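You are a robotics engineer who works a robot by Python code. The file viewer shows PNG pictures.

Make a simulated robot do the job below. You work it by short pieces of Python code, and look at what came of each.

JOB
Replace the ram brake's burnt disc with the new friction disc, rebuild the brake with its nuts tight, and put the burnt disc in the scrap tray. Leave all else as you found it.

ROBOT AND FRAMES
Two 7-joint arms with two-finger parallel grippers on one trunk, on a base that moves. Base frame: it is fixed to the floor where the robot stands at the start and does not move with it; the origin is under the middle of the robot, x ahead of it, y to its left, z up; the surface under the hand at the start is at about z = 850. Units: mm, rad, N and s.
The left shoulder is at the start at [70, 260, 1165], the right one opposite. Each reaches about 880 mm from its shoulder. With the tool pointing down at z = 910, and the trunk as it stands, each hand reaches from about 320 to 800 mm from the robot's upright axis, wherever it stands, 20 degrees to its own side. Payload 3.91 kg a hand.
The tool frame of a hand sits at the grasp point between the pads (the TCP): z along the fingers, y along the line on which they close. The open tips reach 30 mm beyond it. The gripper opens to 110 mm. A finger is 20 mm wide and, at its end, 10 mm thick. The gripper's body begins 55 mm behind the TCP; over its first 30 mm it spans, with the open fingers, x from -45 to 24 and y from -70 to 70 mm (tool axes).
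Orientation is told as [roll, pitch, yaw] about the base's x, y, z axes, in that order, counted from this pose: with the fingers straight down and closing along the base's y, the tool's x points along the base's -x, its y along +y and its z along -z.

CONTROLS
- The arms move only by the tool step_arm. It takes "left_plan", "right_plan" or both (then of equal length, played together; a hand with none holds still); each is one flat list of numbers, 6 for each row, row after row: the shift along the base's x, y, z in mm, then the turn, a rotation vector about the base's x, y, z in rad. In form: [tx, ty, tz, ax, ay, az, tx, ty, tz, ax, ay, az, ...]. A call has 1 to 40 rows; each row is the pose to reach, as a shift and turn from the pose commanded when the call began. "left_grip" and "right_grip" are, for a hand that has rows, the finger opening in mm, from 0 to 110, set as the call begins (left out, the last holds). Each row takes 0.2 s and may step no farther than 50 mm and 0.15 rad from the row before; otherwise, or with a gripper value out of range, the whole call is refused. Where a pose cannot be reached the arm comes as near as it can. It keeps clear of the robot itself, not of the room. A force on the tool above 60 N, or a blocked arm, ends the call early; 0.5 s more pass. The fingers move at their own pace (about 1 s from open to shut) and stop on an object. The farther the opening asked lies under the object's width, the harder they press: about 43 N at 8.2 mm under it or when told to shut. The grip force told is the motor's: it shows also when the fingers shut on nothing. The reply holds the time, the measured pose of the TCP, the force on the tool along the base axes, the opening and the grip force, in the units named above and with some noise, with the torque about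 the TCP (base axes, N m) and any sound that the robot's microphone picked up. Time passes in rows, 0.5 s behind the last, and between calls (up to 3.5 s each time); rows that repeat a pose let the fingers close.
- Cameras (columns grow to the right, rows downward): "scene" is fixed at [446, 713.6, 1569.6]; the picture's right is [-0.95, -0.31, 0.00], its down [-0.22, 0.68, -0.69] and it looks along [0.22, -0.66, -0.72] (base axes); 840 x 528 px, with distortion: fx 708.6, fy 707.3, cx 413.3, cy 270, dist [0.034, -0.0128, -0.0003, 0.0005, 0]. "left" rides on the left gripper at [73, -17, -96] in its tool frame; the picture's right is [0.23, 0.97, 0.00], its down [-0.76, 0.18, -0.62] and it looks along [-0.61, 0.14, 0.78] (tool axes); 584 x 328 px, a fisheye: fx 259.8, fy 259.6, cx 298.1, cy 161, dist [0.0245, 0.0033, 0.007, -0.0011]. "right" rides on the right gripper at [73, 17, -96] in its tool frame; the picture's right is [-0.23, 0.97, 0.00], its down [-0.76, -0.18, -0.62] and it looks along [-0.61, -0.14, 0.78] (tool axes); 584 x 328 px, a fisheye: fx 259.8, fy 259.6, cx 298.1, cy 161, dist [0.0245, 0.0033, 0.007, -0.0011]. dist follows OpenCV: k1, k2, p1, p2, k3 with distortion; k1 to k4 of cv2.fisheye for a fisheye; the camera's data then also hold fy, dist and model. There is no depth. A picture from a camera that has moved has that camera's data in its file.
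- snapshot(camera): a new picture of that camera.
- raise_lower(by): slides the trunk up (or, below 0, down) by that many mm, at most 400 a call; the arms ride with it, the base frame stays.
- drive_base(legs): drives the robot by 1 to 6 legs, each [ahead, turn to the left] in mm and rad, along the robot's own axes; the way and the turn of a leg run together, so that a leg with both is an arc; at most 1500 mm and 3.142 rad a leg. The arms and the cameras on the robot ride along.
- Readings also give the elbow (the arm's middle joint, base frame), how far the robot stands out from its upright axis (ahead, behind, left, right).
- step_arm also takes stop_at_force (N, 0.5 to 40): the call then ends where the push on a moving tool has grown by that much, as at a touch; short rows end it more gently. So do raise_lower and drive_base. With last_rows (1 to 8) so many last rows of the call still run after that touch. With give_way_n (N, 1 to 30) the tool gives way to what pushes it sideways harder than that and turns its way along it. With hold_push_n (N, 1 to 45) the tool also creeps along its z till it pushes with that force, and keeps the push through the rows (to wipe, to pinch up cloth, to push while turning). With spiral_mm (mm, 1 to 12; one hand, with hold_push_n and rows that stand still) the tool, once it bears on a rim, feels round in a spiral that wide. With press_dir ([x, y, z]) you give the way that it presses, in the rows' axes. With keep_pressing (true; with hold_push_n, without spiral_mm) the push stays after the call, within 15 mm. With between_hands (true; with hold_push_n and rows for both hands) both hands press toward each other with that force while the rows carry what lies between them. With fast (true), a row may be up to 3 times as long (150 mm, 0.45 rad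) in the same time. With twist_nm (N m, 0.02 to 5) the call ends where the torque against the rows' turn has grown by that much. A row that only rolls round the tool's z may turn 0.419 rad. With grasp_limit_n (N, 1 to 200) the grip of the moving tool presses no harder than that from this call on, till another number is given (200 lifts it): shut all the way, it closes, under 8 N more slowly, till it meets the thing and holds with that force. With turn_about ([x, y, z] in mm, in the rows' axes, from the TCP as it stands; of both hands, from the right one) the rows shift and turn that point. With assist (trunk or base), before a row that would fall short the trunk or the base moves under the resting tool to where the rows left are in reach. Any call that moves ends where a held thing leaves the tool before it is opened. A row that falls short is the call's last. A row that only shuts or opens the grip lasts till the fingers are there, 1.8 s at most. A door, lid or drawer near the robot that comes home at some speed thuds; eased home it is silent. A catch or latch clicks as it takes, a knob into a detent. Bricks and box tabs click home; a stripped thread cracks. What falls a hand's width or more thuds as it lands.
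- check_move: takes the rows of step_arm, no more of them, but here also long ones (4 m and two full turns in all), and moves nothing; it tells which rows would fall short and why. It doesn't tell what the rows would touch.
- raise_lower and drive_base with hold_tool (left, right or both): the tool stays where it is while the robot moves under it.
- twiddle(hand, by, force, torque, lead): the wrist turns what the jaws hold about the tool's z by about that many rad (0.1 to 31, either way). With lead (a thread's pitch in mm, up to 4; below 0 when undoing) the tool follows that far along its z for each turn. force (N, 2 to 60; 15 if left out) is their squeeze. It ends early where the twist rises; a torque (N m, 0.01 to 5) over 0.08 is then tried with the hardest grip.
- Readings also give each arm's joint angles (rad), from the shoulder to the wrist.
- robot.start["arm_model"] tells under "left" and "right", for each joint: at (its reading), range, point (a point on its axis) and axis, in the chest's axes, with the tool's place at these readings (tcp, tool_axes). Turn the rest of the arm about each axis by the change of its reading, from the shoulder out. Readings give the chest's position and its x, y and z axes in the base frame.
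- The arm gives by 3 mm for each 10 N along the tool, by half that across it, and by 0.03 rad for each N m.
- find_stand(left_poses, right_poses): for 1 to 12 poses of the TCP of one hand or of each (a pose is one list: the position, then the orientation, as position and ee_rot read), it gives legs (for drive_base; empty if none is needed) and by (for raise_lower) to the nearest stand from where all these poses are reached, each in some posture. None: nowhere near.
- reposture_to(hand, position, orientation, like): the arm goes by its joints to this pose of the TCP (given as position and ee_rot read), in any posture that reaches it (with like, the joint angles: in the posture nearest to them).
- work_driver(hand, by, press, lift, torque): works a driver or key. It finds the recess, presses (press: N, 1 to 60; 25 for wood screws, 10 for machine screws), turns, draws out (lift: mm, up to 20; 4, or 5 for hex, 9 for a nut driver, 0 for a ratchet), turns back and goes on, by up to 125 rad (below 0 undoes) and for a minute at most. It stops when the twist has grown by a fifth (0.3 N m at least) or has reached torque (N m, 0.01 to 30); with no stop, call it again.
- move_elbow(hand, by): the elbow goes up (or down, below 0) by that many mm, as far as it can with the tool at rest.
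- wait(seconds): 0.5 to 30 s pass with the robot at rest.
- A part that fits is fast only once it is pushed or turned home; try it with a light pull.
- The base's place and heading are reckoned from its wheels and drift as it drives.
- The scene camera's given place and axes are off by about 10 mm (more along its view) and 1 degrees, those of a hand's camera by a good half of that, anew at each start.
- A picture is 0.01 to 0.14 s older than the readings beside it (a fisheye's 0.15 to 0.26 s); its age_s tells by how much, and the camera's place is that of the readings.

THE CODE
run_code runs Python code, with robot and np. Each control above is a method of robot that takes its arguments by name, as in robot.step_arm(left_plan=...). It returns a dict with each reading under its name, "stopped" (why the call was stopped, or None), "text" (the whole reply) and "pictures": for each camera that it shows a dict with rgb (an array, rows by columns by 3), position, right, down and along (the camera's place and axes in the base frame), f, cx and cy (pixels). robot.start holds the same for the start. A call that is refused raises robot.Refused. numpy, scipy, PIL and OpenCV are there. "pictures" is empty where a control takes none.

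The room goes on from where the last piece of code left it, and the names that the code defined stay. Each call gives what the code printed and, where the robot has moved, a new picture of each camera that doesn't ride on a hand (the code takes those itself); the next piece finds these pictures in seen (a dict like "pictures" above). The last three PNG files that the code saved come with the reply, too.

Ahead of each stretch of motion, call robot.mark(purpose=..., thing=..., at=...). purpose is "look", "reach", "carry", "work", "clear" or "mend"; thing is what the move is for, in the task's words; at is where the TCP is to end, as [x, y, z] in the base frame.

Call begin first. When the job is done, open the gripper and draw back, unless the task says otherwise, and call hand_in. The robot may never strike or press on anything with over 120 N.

Request:
begin()

```text
The code runs in /workdir/runs/start0.
t: 0.0
left_position: [435.3, 411.0, 1091.0]
left_ee_rot: [0.0, 0.001, 0.0]
left_force: [0.4, -0.5, 0.7]
left_ft_torque: [0.03, 0.01, 0.0]
left_grip_width: 110.1
left_finger_force: 0.1
left_joint angles: [-0.387, 2.445, 0.361, 2.028, -1.0, 0.613, 2.55]
left_elbow: [211.7, 494.0, 1428.1]
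right_position: [315.4, 21.5, 1160.6]
right_ee_rot: [0.001, -0.001, 0.0]
right_force: [-0.3, 0.2, -0.5]
right_ft_torque: [-0.01, -0.01, 0.05]
right_grip_width: 110.2
right_finger_force: 0.2
right_joint angles: [2.267, -0.016, -1.344, 1.97, -1.438, 0.712, -2.592]
right_elbow: [355.0, -223.8, 1413.1]
trunk travel left (down, up): [-675.0, 265.0]
robot x, y, heading: [-0.1, -1.6, -0.002]
stands out: [489.0, 284.0, 577.0, 323.0]
chest position: [0.8, 1.2, 1165.7]
chest axes: [[1.0, 0.0, -0.0001], [0.0, 1.0, -0.0002], [0.0001, 0.0002, 1.0]]
at 0 s; pictures: scene
```

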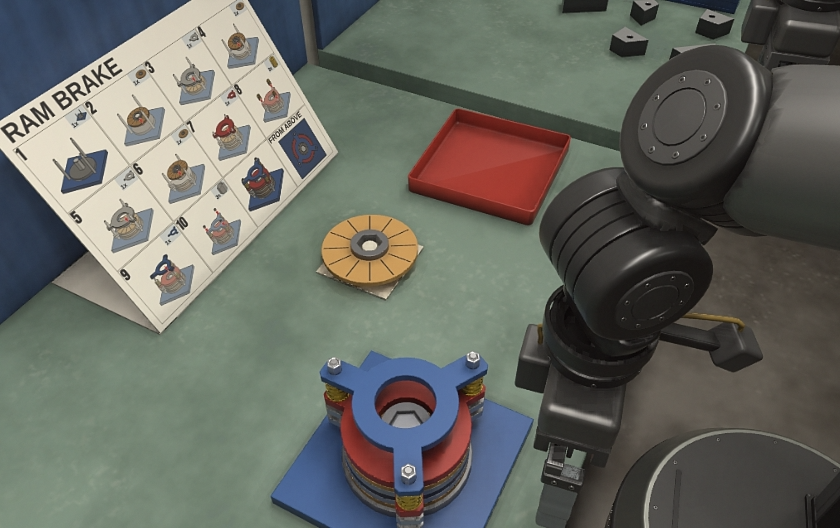

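```python
from PIL import Image
import cv2, json
print(robot.start.keys())
print(robot.start['arm_model'])
S={}
for c in ['scene','left','right']:
    r=robot.snapshot(camera=c)
    p=r['pictures'][c]; S[c]=p
    print({k:v for k,v in p.items() if k!='rgb'})
    Image.fromarray(p['rgb']).save(f'{c}0.png')
im=Image.fromarray(S['scene']['rgb']).crop((0,0,350,340)).resize((1400,1360),Image.LANCZOS); im.save('sheet.png')
```

```text
dict_keys(['stopped', 'text', 't', 'left_position', 'left_ee_rot', 'left_force', 'left_ft_torque', 'left_grip_width', 'left_finger_force', 'left_joint angles', 'left_elbow', 'right_position', 'right_ee_rot', 'right_force', 'right_ft_torque', 'right_grip_width', 'right_finger_force', 'right_joint angles', 'right_elbow', 'trunk travel left (down, up)', 'robot x, y, heading', 'stands out', 'chest position', 'chest axes', 'pictures', 'arm_model'])
{'left': {'at': [-0.38676, 2.44538, 0.36059, 2.0272, -1.0006, 0.61226, 2.5501], 'range': [[-1.15192, 2.96706], [-0.40143, 2.56563], [-2.56563, 2.56563], [0.03491, 2.51327], [-1.46608, 1.46608], [-2.00713, 2.00713], [-3.00197, 3.00197]], 'point': [[69.8, 187.6, 0.1], [69.8, 259.9, 0.1], [102.7, 332.7, 80.8], [208.8, 494.2, 264.6], [398.6, 386.3, 179.9], [435.6, 411.2, 116.5], [435.6, 411.2, 61.5]], 'axis': [[0.0, -1.0, -0.0002], [0.9262, 0.0001, -0.3771], [-0.2893, -0.6412, -0.7107], [0.1005, 0.718, -0.6887], [-0.6793, -0.4563, -0.5748], [-0.5577, 0.8301, 0.0001], [0.0, -0.0001, 1.0]], 'slides': [False, False, False, False, False, False, False], 'tcp': [435.6, 411.2, -73.5], 'tool_axes': [[-1.0, -0.0001, 0.0], [-0.0001, 1.0, 0.0001], [0.0, 0.0001, -1.0]]}, 'right': {'at': [2.26683, -0.01641, -1.34425, 1.971, -1.43763, 0.71209, -2.59199], 'range': [[-1.15192, 2.96706], [-0.40143, 2.56563], [-2.56563, 2.56563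], [0.03491, 2.51327], [-1.46608, 1.46608], [-2.00713, 2.00713], [-3.00197, 3.00197]], 'point': [[69.8, -188.0, 0.0], [69.8, -260.4, 0.0], [156.9, -258.5, 72.8], [355.3, -224.0, 247.7], [272.5, -5.0, 244.7], [315.7, 21.5, 186.0], [315.8, 21.5, 131.0]], 'axis': [[0.0, -1.0, -0.0002], [0.6413, 0.0001, -0.7673], [0.7672, 0.0163, 0.6412], [-0.6221, -0.2248, 0.75], [0.6456, 0.3947, 0.6538], [-0.5217, 0.8532, 0.0001], [0.0004, 0.0003, -1.0]], 'slides': [False, False, False, False, False, False, False], 'tcp': [315.8, 21.5, -4.0], 'tool_axes': [[-1.0, 0.0009, -0.0004], [0.0009, 1.0, 0.0003], [0.0004, 0.0003, -1.0]]}}
{'position': array([ 446. ,  713.6, 1569.6]), 'right': array([-0.9502, -0.3115,  0.    ]), 'down': array([-0.2242,  0.684 , -0.6942]), 'along': array([ 0.2163, -0.6597, -0.7198]), 'f': 708.6, 'cx': 413.3, 'cy': 270.0, 'fy': 707.3, 'dist': array([ 0.034 , -0.0128, -0.0003,  0.0005,  0.    ]), 'model': 'radial', 'age_s': 0.094}
{'position': array([ 363.4,  395.6, 1187.8]), 'right': array([-2.269e-01,  9.739e-01,  7.000e-04]), 'down': array([0.7625, 0.1772, 0.6222]), 'along': array([ 0.6059,  0.1417, -0.7829]), 'f': 259.8, 'cx': 298.1, 'cy': 161.0, 'fy': 259.6, 'dist': array([ 0.0245,  0.0033,  0.007 , -0.0011]), 'model': 'fisheye', 'age_s': 0.189}
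{'position': array([ 243. ,   38.2, 1256.5]), 'right': array([2.294e-01, 9.734e-01, 4.000e-04]), 'down': array([ 0.7604, -0.1795,  0.6242]), 'along': array([ 0.6076, -0.1429, -0.7813]), 'f': 259.8, 'cx': 298.1, 'cy': 161.0, 'fy': 259.6, 'dist': array([ 0.0245,  0.0033,  0.007 , -0.0011]), 'model': 'fisheye', 'age_s': 0.211}
at 0 s; pictures: left0.png, right0.png, sheet.png
```

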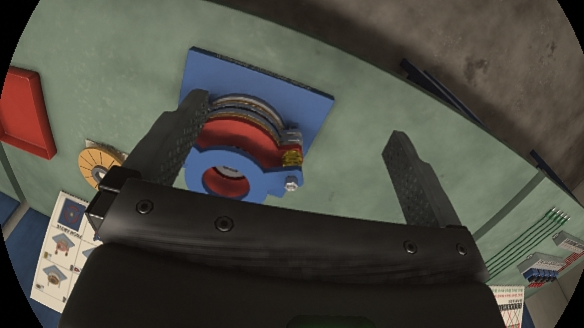

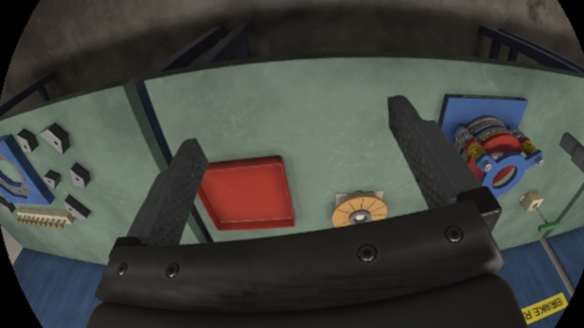

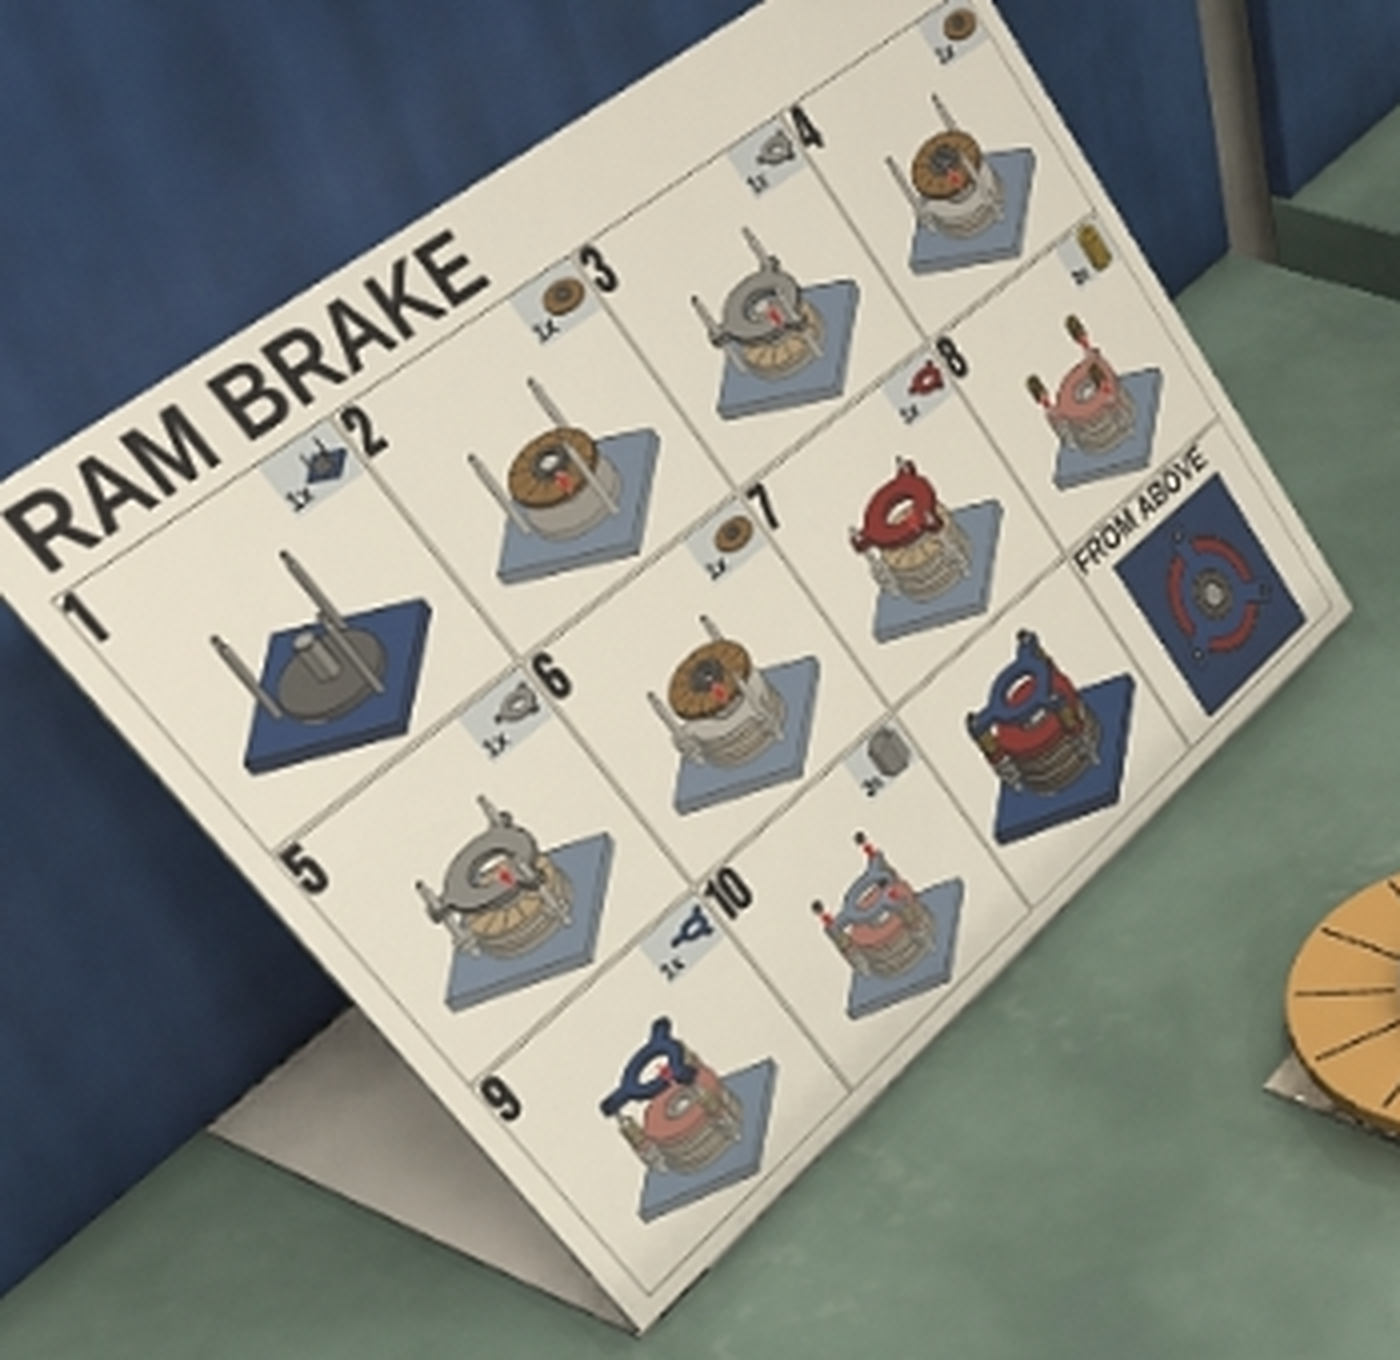

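```python
def avg(c,n=6):
    ps=[robot.snapshot(camera=c)['pictures'][c] for i in range(n)]
    p=dict(ps[-1]); p['rgb']=np.mean([q['rgb'].astype(float) for q in ps],0).round().astype(np.uint8)
    for k in ['position','right','down','along']: p[k]=np.mean([q[k] for q in ps],0)
    return p
def crop(p,box,s,name):
    im=Image.fromarray(p['rgb']).crop(box); im=im.resize((int(im.width*s),int(im.height*s)),Image.BICUBIC); im.save(name); return im
sc0=avg('scene',8); l0=avg('left',8); r0=avg('right',8)
crop(sc0,(260,320,560,528),5,'a.png')
crop(l0,(160,30,360,220),6,'b.png')
src=np.float32([[0,140],[235,-5],[338,152],[160,333]]);dst=np.float32([[0,0],[1500,0],[1500,1100],[0,1100]])
H=cv2.getPerspectiveTransform(src,dst)
Image.fromarray(cv2.warpPerspective(sc0['rgb'],H,(1500,1100),flags=cv2.INTER_CUBIC)).save('c.png')
```

```text
at 0 s; pictures: a.png, b.png, c.png
```

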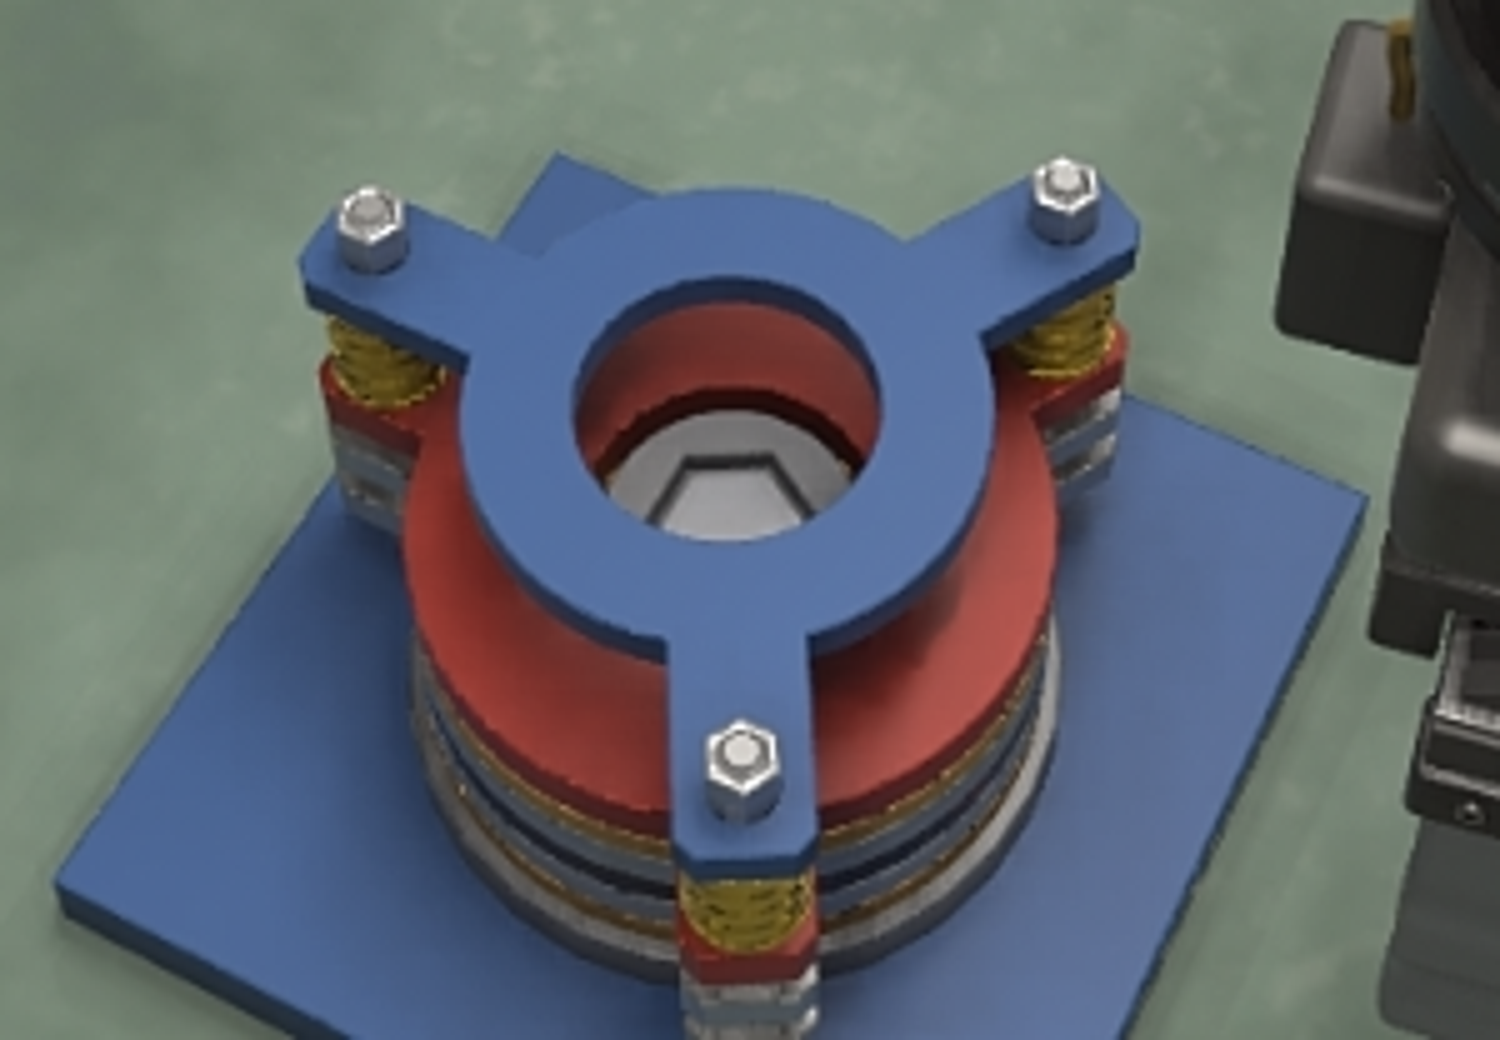

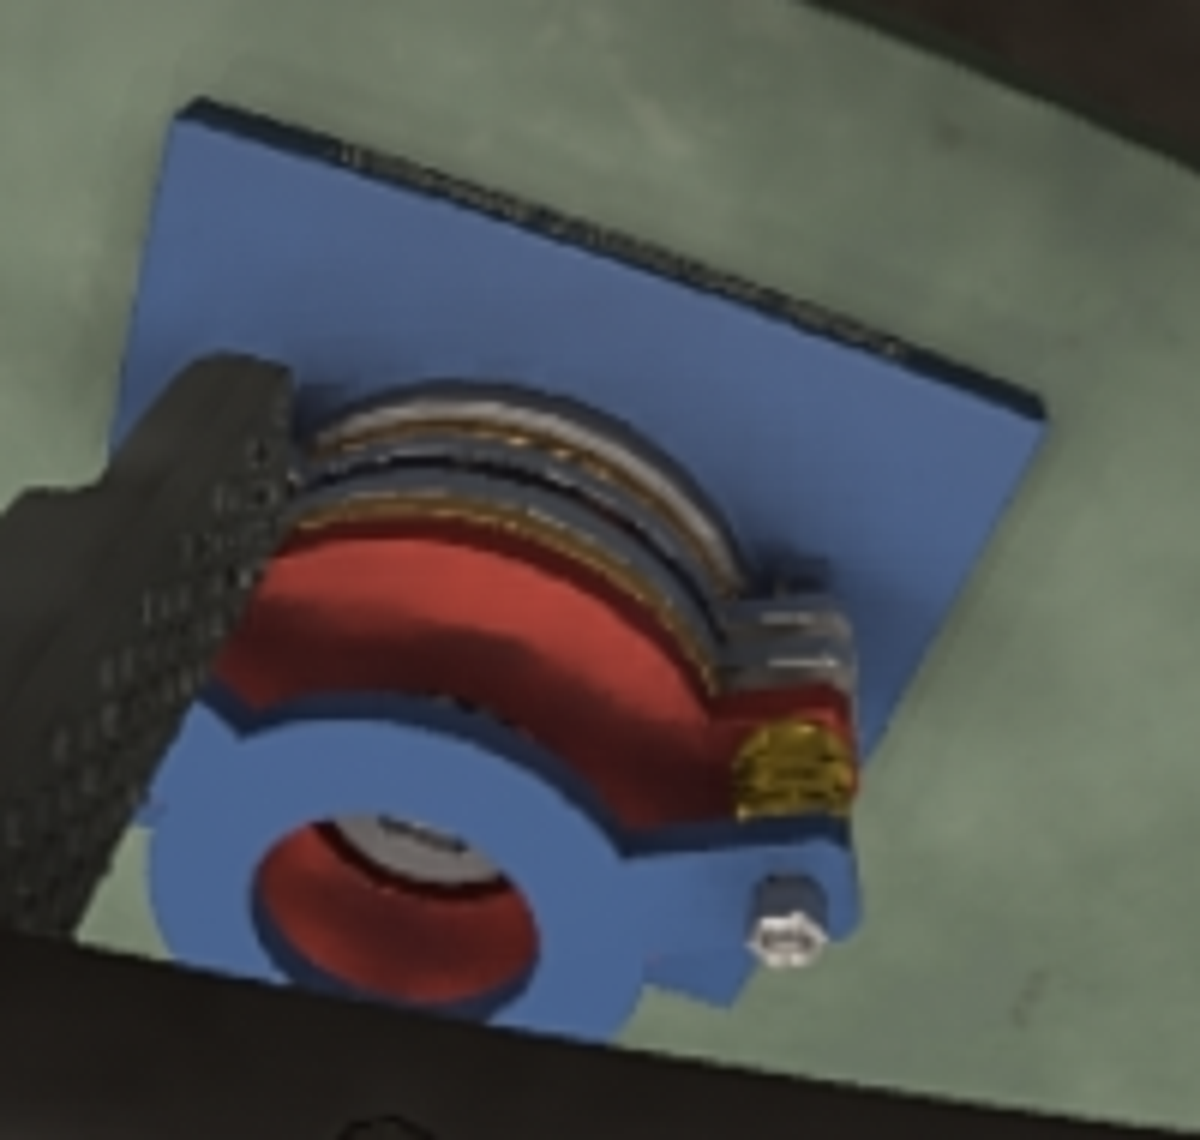

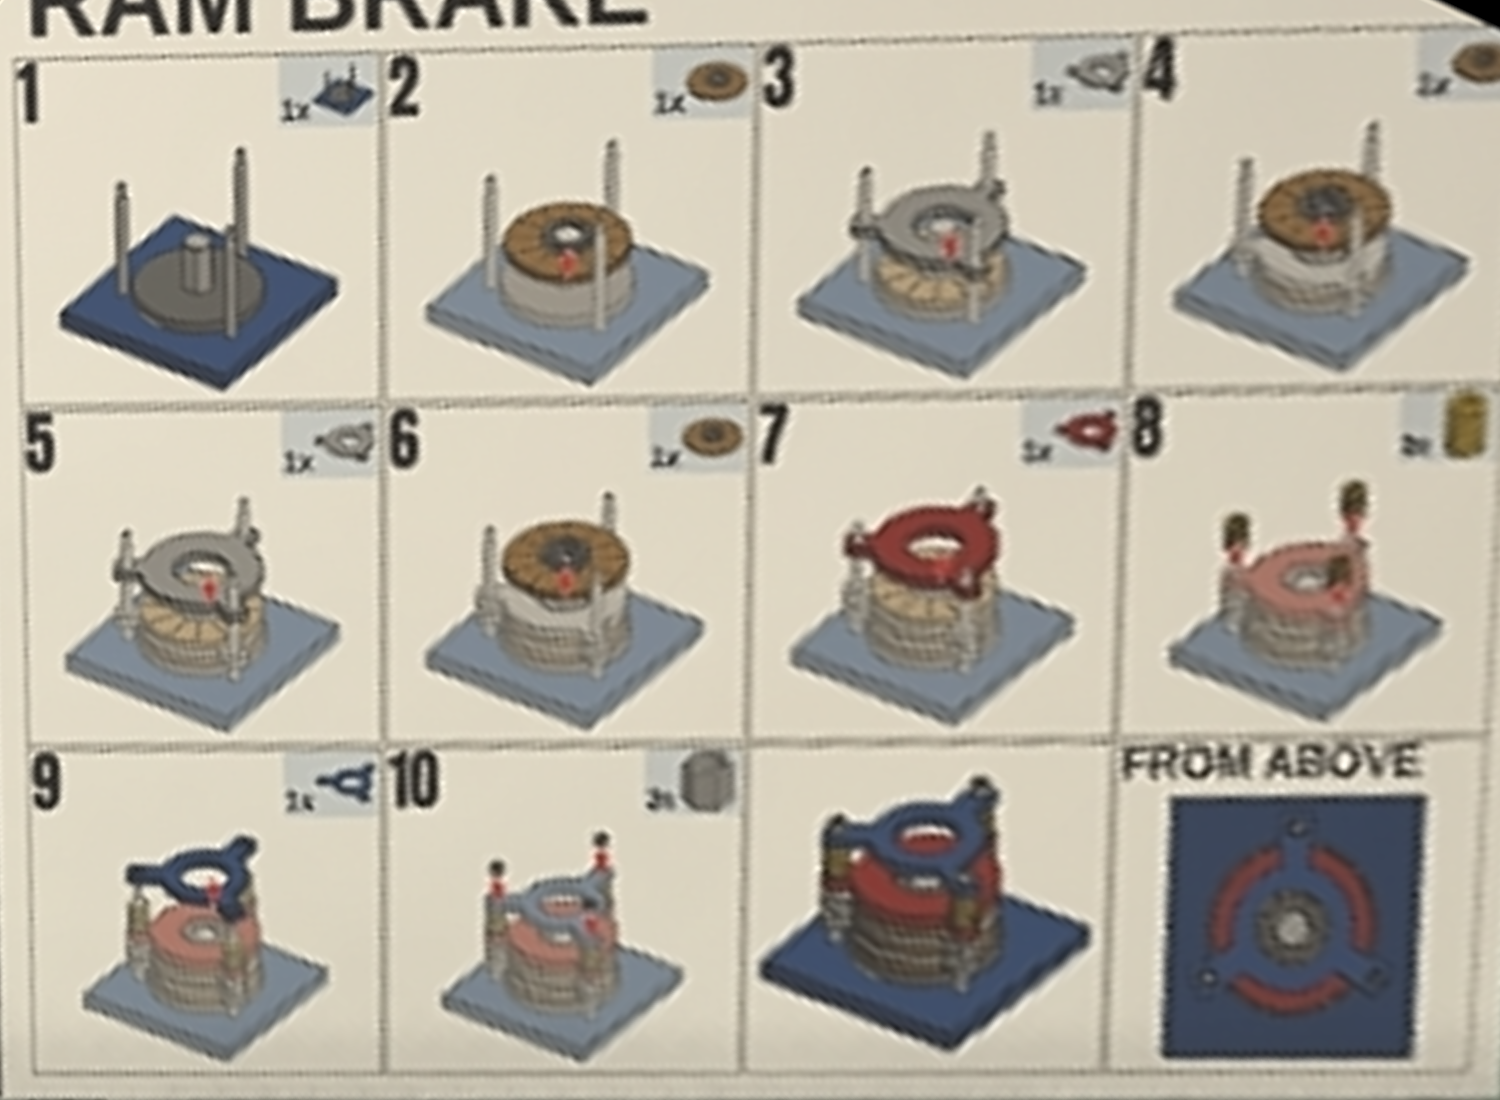

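```python
crop(r0,(420,80,584,328),5,'a.png')
crop(sc0,(300,195,440,310),9,'b.png')
crop(l0,(0,0,584,328),2.6,'c.png')
```

```text
at 0 s; pictures: a.png, b.png, c.png
```

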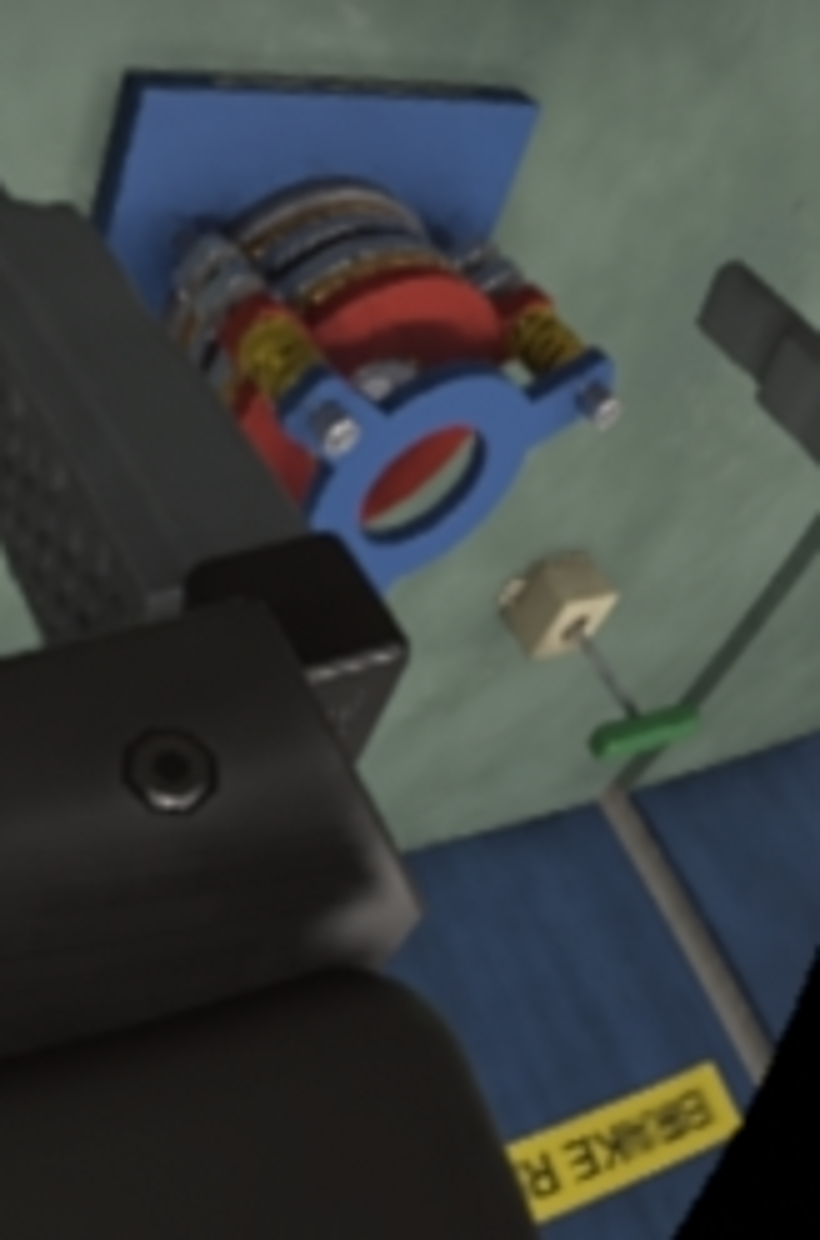

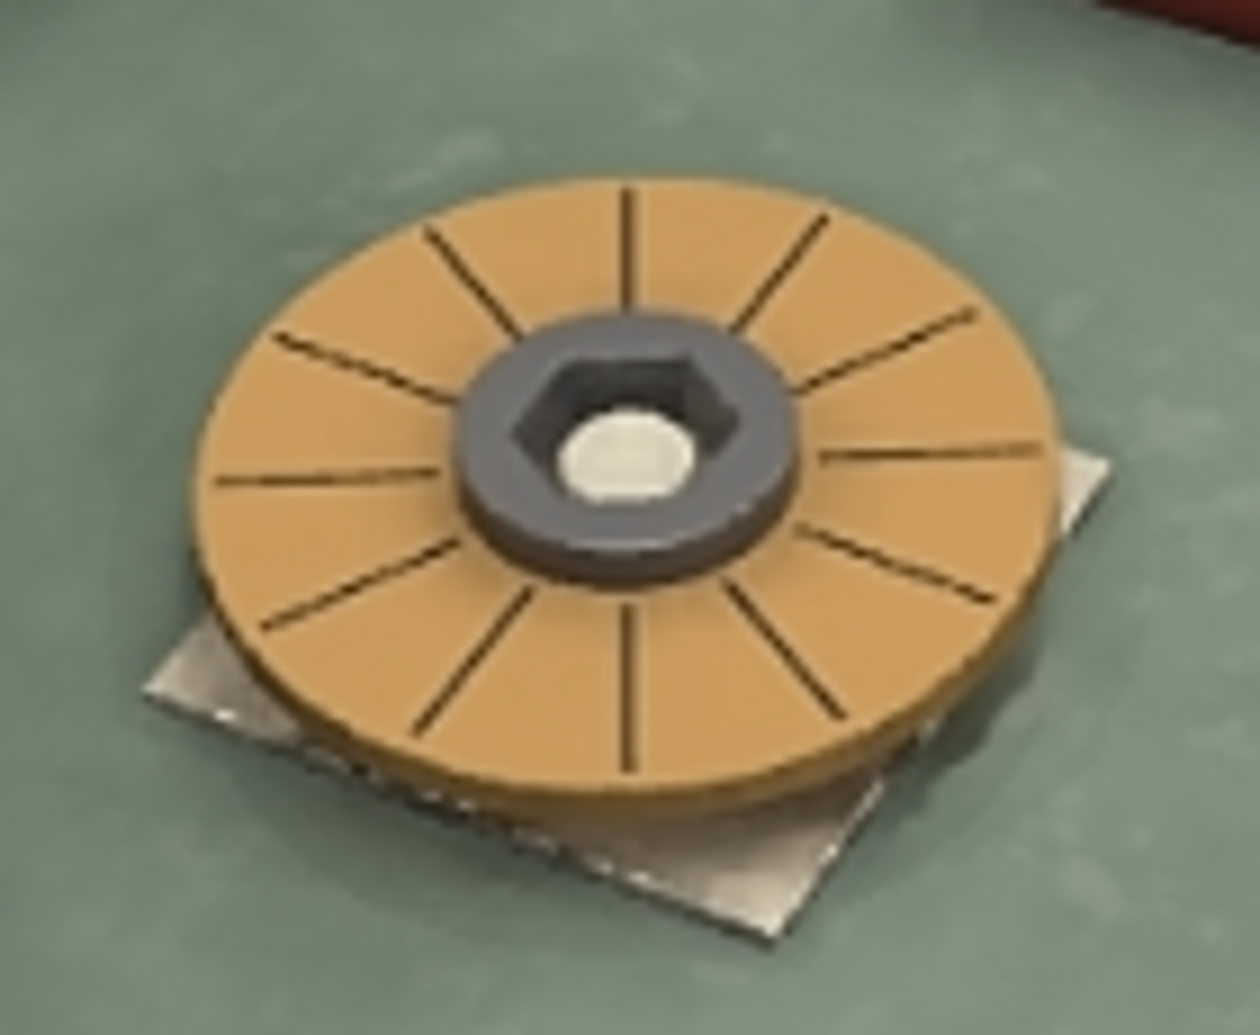

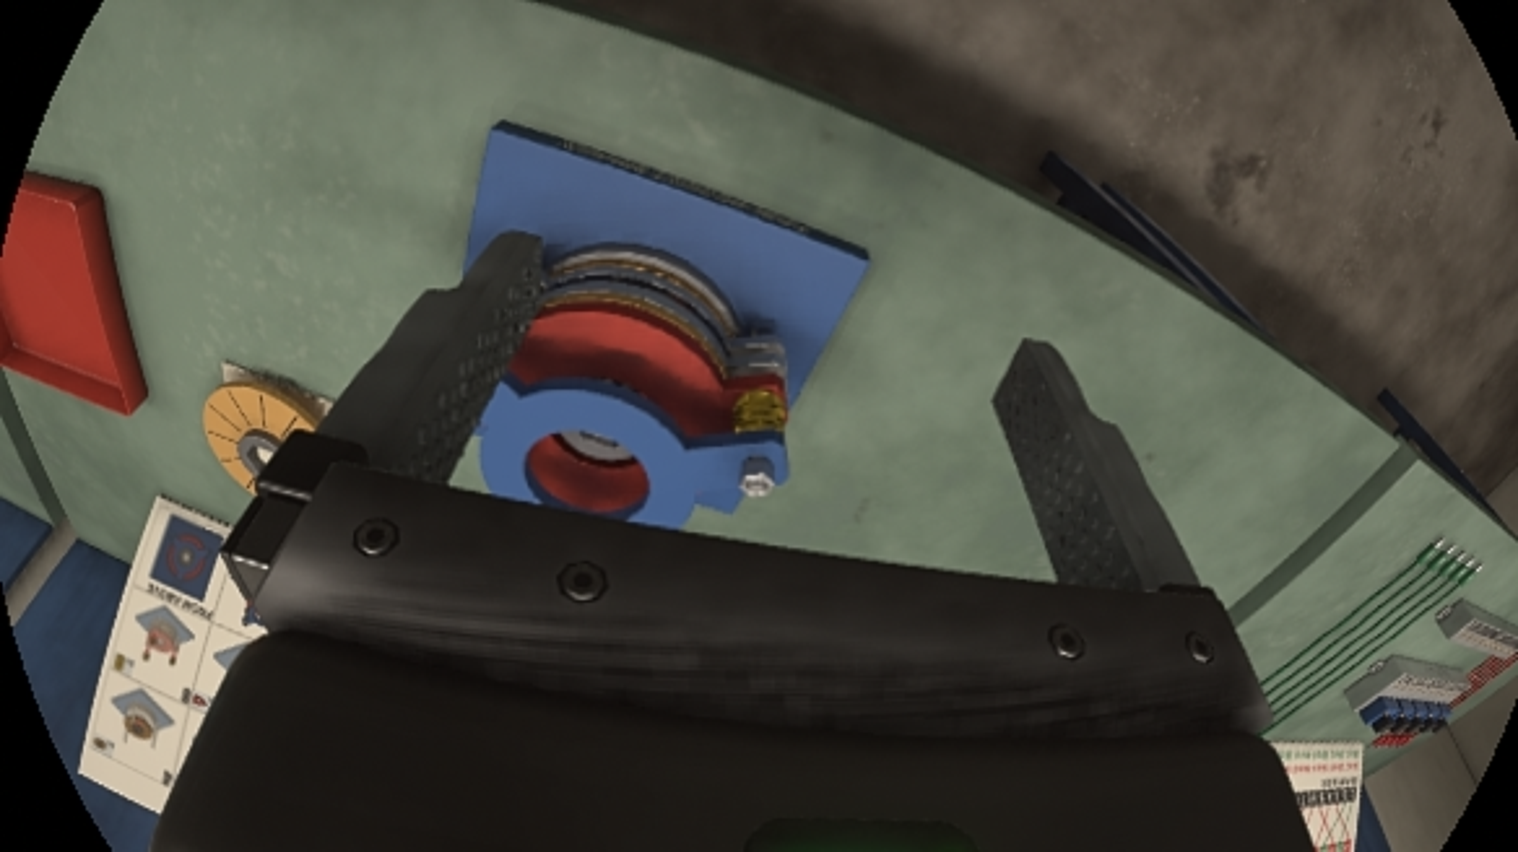

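```python
from scipy.spatial.transform import Rotation as Rot
from scipy.optimize import least_squares
np.set_printoptions(precision=2,suppress=True,linewidth=150)
def KD(p): return np.array([[p['f'],0,p['cx']],[0,p['fy'],p['cy']],[0,0,1.]]),np.array(p['dist'],float)
def CR(p):
    M=np.array([p['right'],p['down'],p['along']],float); u,s,vt=np.linalg.svd(M); return u@vt
def ray(p,uv):
    K,D=KD(p); a=np.array(uv,float).reshape(-1,1,2)
    n=(cv2.fisheye.undistortPoints(a,K,D) if p['model']=='fisheye' else cv2.undistortPoints(a,K,D)).reshape(-1,2)
    d=np.c_[n,np.ones(len(n))]@CR(p); d/=np.linalg.norm(d,axis=1)[:,None]
    return d if np.ndim(uv)>1 else d[0]
def proj(p,X):
    X=np.array(X,float); c=(X.reshape(-1,3)-p['position'])@CR(p).T; D=p['dist']
    if p['model']=='fisheye':
        r=np.hypot(c[:,0],c[:,1]); th=np.arctan2(r,c[:,2]); td=th*(1+D[0]*th**2+D[1]*th**4+D[2]*th**6+D[3]*th**8)
        x=c[:,0]/np.maximum(r,1e-9)*td; y=c[:,1]/np.maximum(r,1e-9)*td
    else:
        a=c[:,0]/c[:,2]; b=c[:,1]/c[:,2]; r2=a*a+b*b; k=1+D[0]*r2+D[1]*r2**2+D[4]*r2**3
        x=a*k+2*D[2]*a*b+D[3]*(r2+2*a*a); y=b*k+D[2]*(r2+2*b*b)+2*D[3]*a*b
    o=np.c_[p['f']*x+p['cx'],p['fy']*y+p['cy']]
    return o if X.ndim>1 else o[0]
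def onz(p,uv,z):
    d=ray(p,uv); t=(z-p['position'][2])/d[...,2]; return p['position']+d*np.array(t)[...,None]
def tri(obs):
    A=np.zeros((3,3));b=np.zeros(3)
    for p,uv in obs:
        d=ray(p,uv);M=np.eye(3)-np.outer(d,d);A+=M;b+=M@p['position']
    X=np.linalg.solve(A,b); return X,[np.round(proj(p,X)-uv,1) for p,uv in obs]
def cp(box,s,u,v): return np.array([box[0]+(u+.5)/s-.5,box[1]+(v+.5)/s-.5])
A=lambda u,v:cp((260,320),5,u,v); B=lambda u,v:cp((160,30),6,u,v); C=lambda u,v:cp((420,80),5,u,v)
print('nut left(+y)',tri([(sc0,A(741,750)),(l0,B(787,940)),(r0,C(603,411))]))
print('nut near right',tri([(sc0,A(1066,180)),(r0,C(341,433))]))
print('plate corner near right',tri([(sc0,A(1366,496)),(l0,B(178,120)),(r0,C(142,90))]))
print('plate corner near left',tri([(l0,B(1048,425)),(r0,C(538,104))]))
print('plate corner far left',tri([(sc0,A(56,884)),(l0,B(730,1005))]))
print('cap centre',tri([(sc0,A(728,408)),(l0,B(395,925)),(r0,C(422,484))]))
for z in (850,): 
    print(onz(sc0,[[409,192],[535,225],[458,116],[570,143]],z))
    print(onz(sc0,[cp((300,195),9,*u) for u in [(143,690),(775,940),(1112,465)]],z))
    print(onz(r0,[C(570,560),C(505,600),C(545,590)],z))
print(tri([(sc0,cp((300,195),9,628,455)),(r0,(363,216))]))
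print(onz(sc0,[A(371,208),A(741,750),A(1066,180)],985))
print(onz(sc0,[[160,333],[338,152],[53,283],[0,320],[315,63]],850))
```

```text
nut left(+y) (array([550.84, 423.37, 990.36]), [array([-4.8,  2.7]), array([-7.5, -1.5]), array([ 3. , -1.4])])
nut near right (array([525.38, 280.58, 993.67]), [array([-0.7, -0.9]), array([ 0.2, -0.7])])
plate corner near right (array([460.81, 264.7 , 871.63]), [array([-8. ,  5.2]), array([-9.3, -3.4]), array([ 2.9, -1.7])])
plate corner near left (array([505.03, 480.59, 854.35]), [array([-0.5,  0.9]), array([ 0.1, -0.6])])
plate corner far left (array([689.02, 438.89, 879.97]), [array([0.9, 3.5]), array([-1.7,  1.3])])
cap centre (array([578.95, 350.27, 977.16]), [array([-5.3,  4.3]), array([-8.4, -0.8]), array([ 2.7, -1.7])])
[[ 722.03 -106.56  850.  ]
 [ 517.93  -92.11  850.  ]
 [ 705.52 -333.54  850.  ]
 [ 502.71 -314.41  850.  ]]
[[792.39  99.31 850.  ]
 [680.79 117.85 850.  ]
 [663.65   3.8  850.  ]]
[[846.63 650.14 850.  ]
 [868.07 602.67 850.  ]
 [870.94 639.39 850.  ]]
(array([716.36,  75.11, 895.82]), [array([1.4, 3.2]), array([-0.7,  2. ])])
[[658.33 325.95 985.  ]
 [548.55 416.79 985.  ]
 [525.6  274.96 985.  ]]
[[ 938.49  264.18  850.  ]
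 [ 868.25 -168.5   850.  ]
 [1125.76  232.37  850.  ]
 [1148.1   309.4   850.  ]
 [1020.58 -421.51  850.  ]]
at 0 s; pictures: none, as the robot has not moved
```

```python
print(onz(l0,[[203,0],[330,42],[430,95],[540,168]],850))
print(onz(r0,[[150,77],[300,58],[480,60],[580,78]],850))
print(onz(r0,[[125,85],[200,240]],850), onz(l0,[[543,173],[475,238]],850))
for z in (885,900): print(onz(r0,C(575,628),z))
for z in (950,980,1000): print(onz(r0,C(645,733),z))
P=lambda x,y,z,yaw=0:[x,y,z,0,0,yaw]
for lp,rp in [([P(850,620,990),P(850,620,1090)],None),([P(850,620,990),P(850,620,1090),P(580,350,1120),P(660,326,1130),P(525,280,1130),P(580,350,920)],[P(716,75,900),P(610,-210,900),P(580,350,920),P(580,350,1080)])]:
    kw=dict(left_poses=lp)
    if rp: kw['right_poses']=rp
    r=robot.find_stand(**kw); print(r['text'] if r else r)
crop(r0,(0,0,584,328),2.6,'a.png')
crop(sc0,(420,200,840,528),3,'b.png')
```

```text
[[ 401.52  282.85  850.  ]
 [ 425.42  452.32  850.  ]
 [ 455.84  621.67  850.  ]
 [ 516.34 1016.75  850.  ]]
[[ 312.01 -248.9   850.  ]
 [ 357.01   14.58  850.  ]
 [ 407.21  337.12  850.  ]
 [ 468.15  665.81  850.  ]]
[[ 306.95 -310.11  850.  ]
 [ 781.58 -383.73  850.  ]] [[ 526.25 1045.94  850.  ]
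 [ 781.78 1004.    850.  ]]
[869.24 639.72 885.  ]
[843.96 615.43 900.  ]
[912.32 679.46 950.  ]
[846.81 616.69 980.  ]
[ 803.13  574.85 1000.  ]
legs: [[0.0, 0.464], [335.4, 0.0], [0.0, -0.464]]
by: 0.0
legs: None
by: None
at 0 s; pictures: scene, a.png, b.png
```

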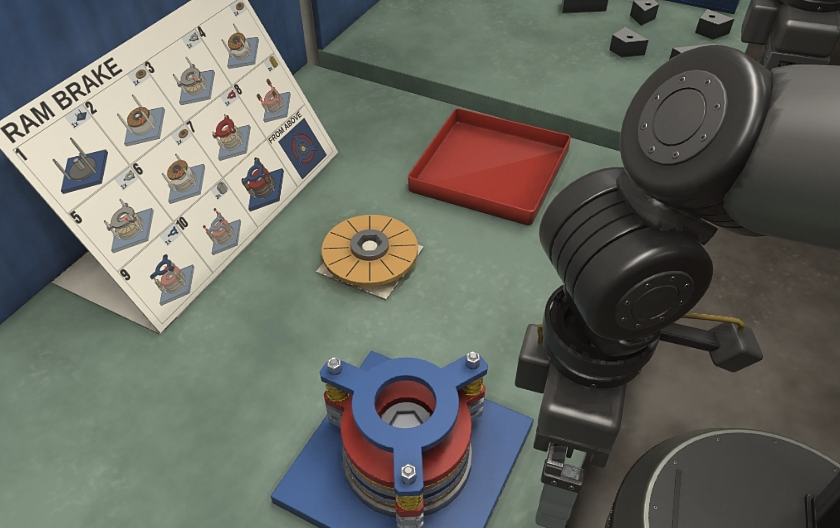

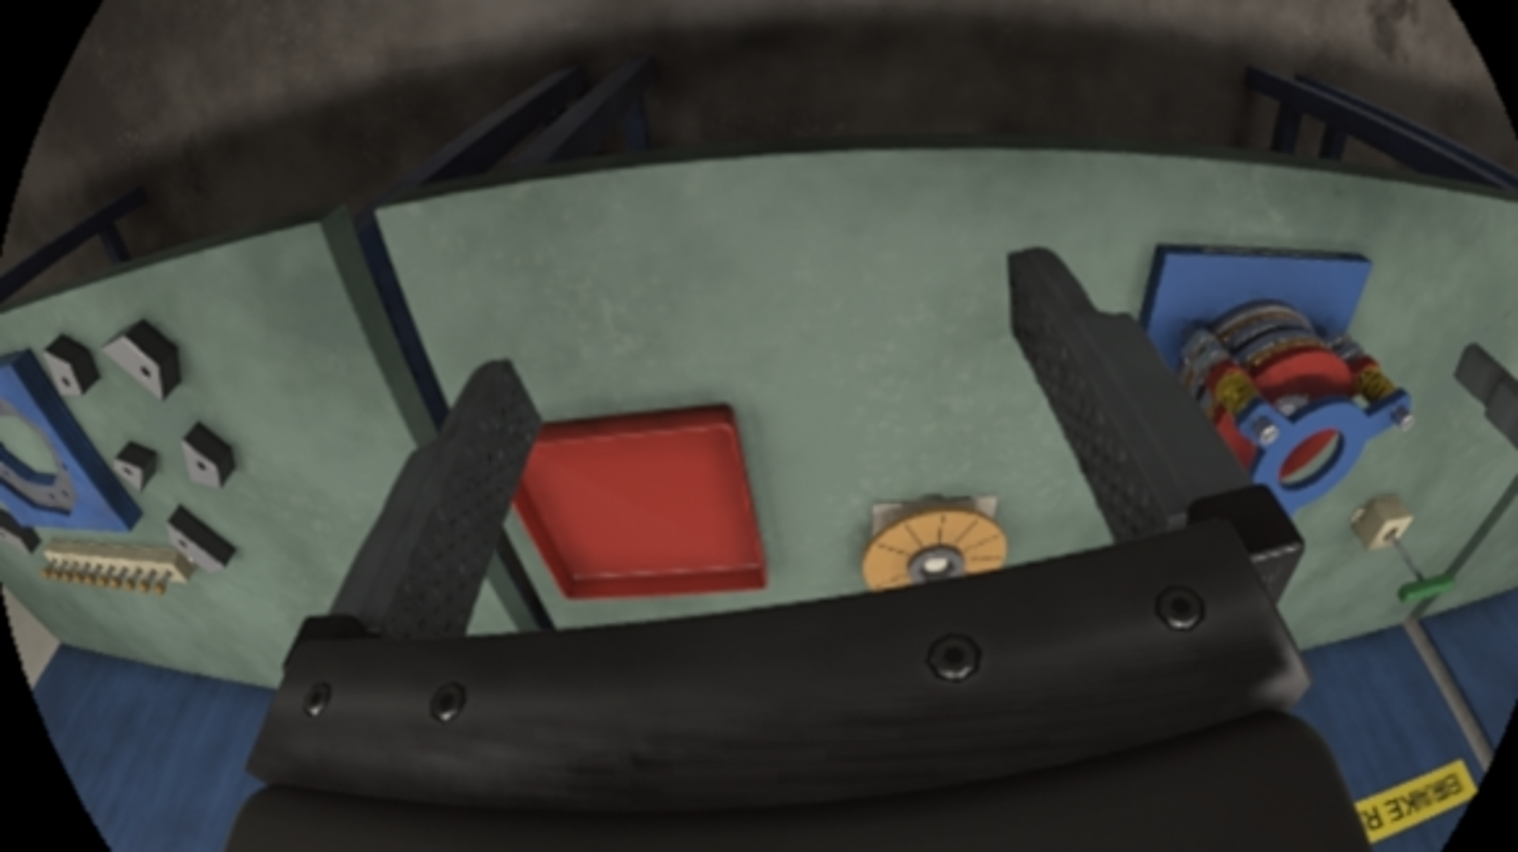

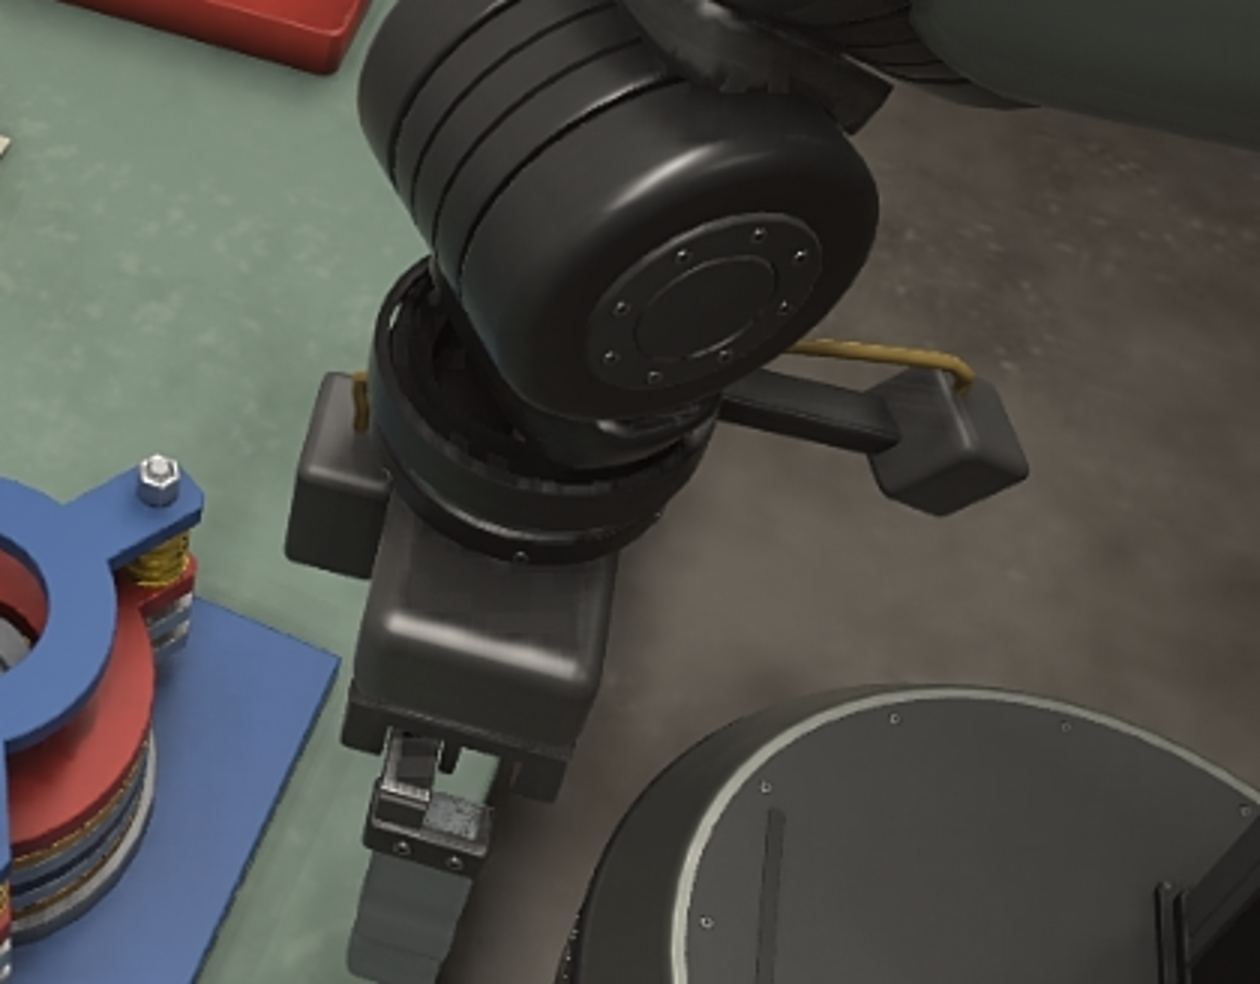

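```python
AM=robot.start['arm_model']
def fk(h,q,full=False):
    m=AM[h]; R=np.eye(3); t=np.zeros(3); pts=[];axs=[]
    for i in range(7):
        a=np.array(m['axis'][i]); a=a/np.linalg.norm(a); p=np.array(m['point'][i])
        pts.append(R@p+t); axs.append(R@a)
        Ri=Rot.from_rotvec(a*(q[i]-m['at'][i])).as_matrix()
        t=R@(p-Ri@p)+t; R=R@Ri
    P_=R@np.array(m['tcp'])+t; Rt=R@np.array(m['tool_axes']).T
    return (P_,Rt,np.array(pts),np.array(axs)) if full else (P_,Rt)
R0=np.diag([-1.,1,-1])
def RT(rpy): return Rot.from_euler('xyz',rpy).as_matrix()@R0
def ik(h,P_,Rt,q0=None,it=80):
    m=AM[h]; lo,hi=np.array(m['range']).T; q=np.array(m['at'] if q0 is None else q0,float)
    for k in range(it):
        p,R,pts,axs=fk(h,q,True)
        e=np.r_[(P_-p)/300,Rot.from_matrix(Rt@R.T).as_rotvec()]
        if np.linalg.norm(e)<1e-3: break
        J=np.r_[np.cross(axs,p-pts).T/300,axs.T]
        w=np.ones(7)
        for _ in range(3):
            Jw=J*w; dq=w*(Jw.T@np.linalg.solve(Jw@Jw.T+1e-3*np.eye(6),e))
            bad=((q+dq<lo+.03)&(dq<0))|((q+dq>hi-.03)&(dq>0))
            if not (bad&(w>0.02)).any(): break
            w[bad]=0.01
        dq*=min(1,0.3/np.abs(dq).max()); q=np.clip(q+dq,lo+.03,hi-.03)
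    return q,np.linalg.norm(e[:3])*300+np.linalg.norm(e[3:])*300
for h in ('left','right'):
  for z in (-265,-170,-60):
    print(h,z)
    for y in range(500,-301,-100):
        yy=y if h=='left' else -y
        print('%5d'%yy,''.join('#' if ik(h,np.array([x,yy,z]),RT([0,0,0]),it=50)[1]<2 else '.' for x in range(200,851,50)))
```

```text
left -265
  500 .#######......
  400 ...#####......
  300 .....##.......
  200 ..............
  100 ..............
    0 ..............
 -100 ..............
 -200 ..............
 -300 ..............
left -170
  500 .########.....
  400 ...######.....
  300 .....###......
  200 ..............
  100 ..............
    0 ..............
 -100 ..............
 -200 ..............
 -300 ..............
left -60
  500 ########......
  400 ..######......
  300 ....###.......
  200 ..............
  100 ..............
    0 ..............
 -100 ..............
 -200 ..............
 -300 ..............
right -265
 -500 ..............
 -400 ..............
 -300 ..............
 -200 ...##.........
 -100 ..####........
    0 #######.......
  100 ..#####.......
  200 ..............
  300 ..............
right -170
 -500 ..............
 -400 ..............
 -300 ..............
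 -200 ....#.........
 -100 ...###........
    0 #######.......
  100 .######.......
  200 ..............
  300 ..............
right -60
 -500 ..............
 -400 ..............
 -300 ..............
 -200 ...#..........
 -100 ..####........
    0 #######.......
  100 #######.......
  200 ..............
  300 ..............
at 0 s; pictures: none, as the robot has not moved
```

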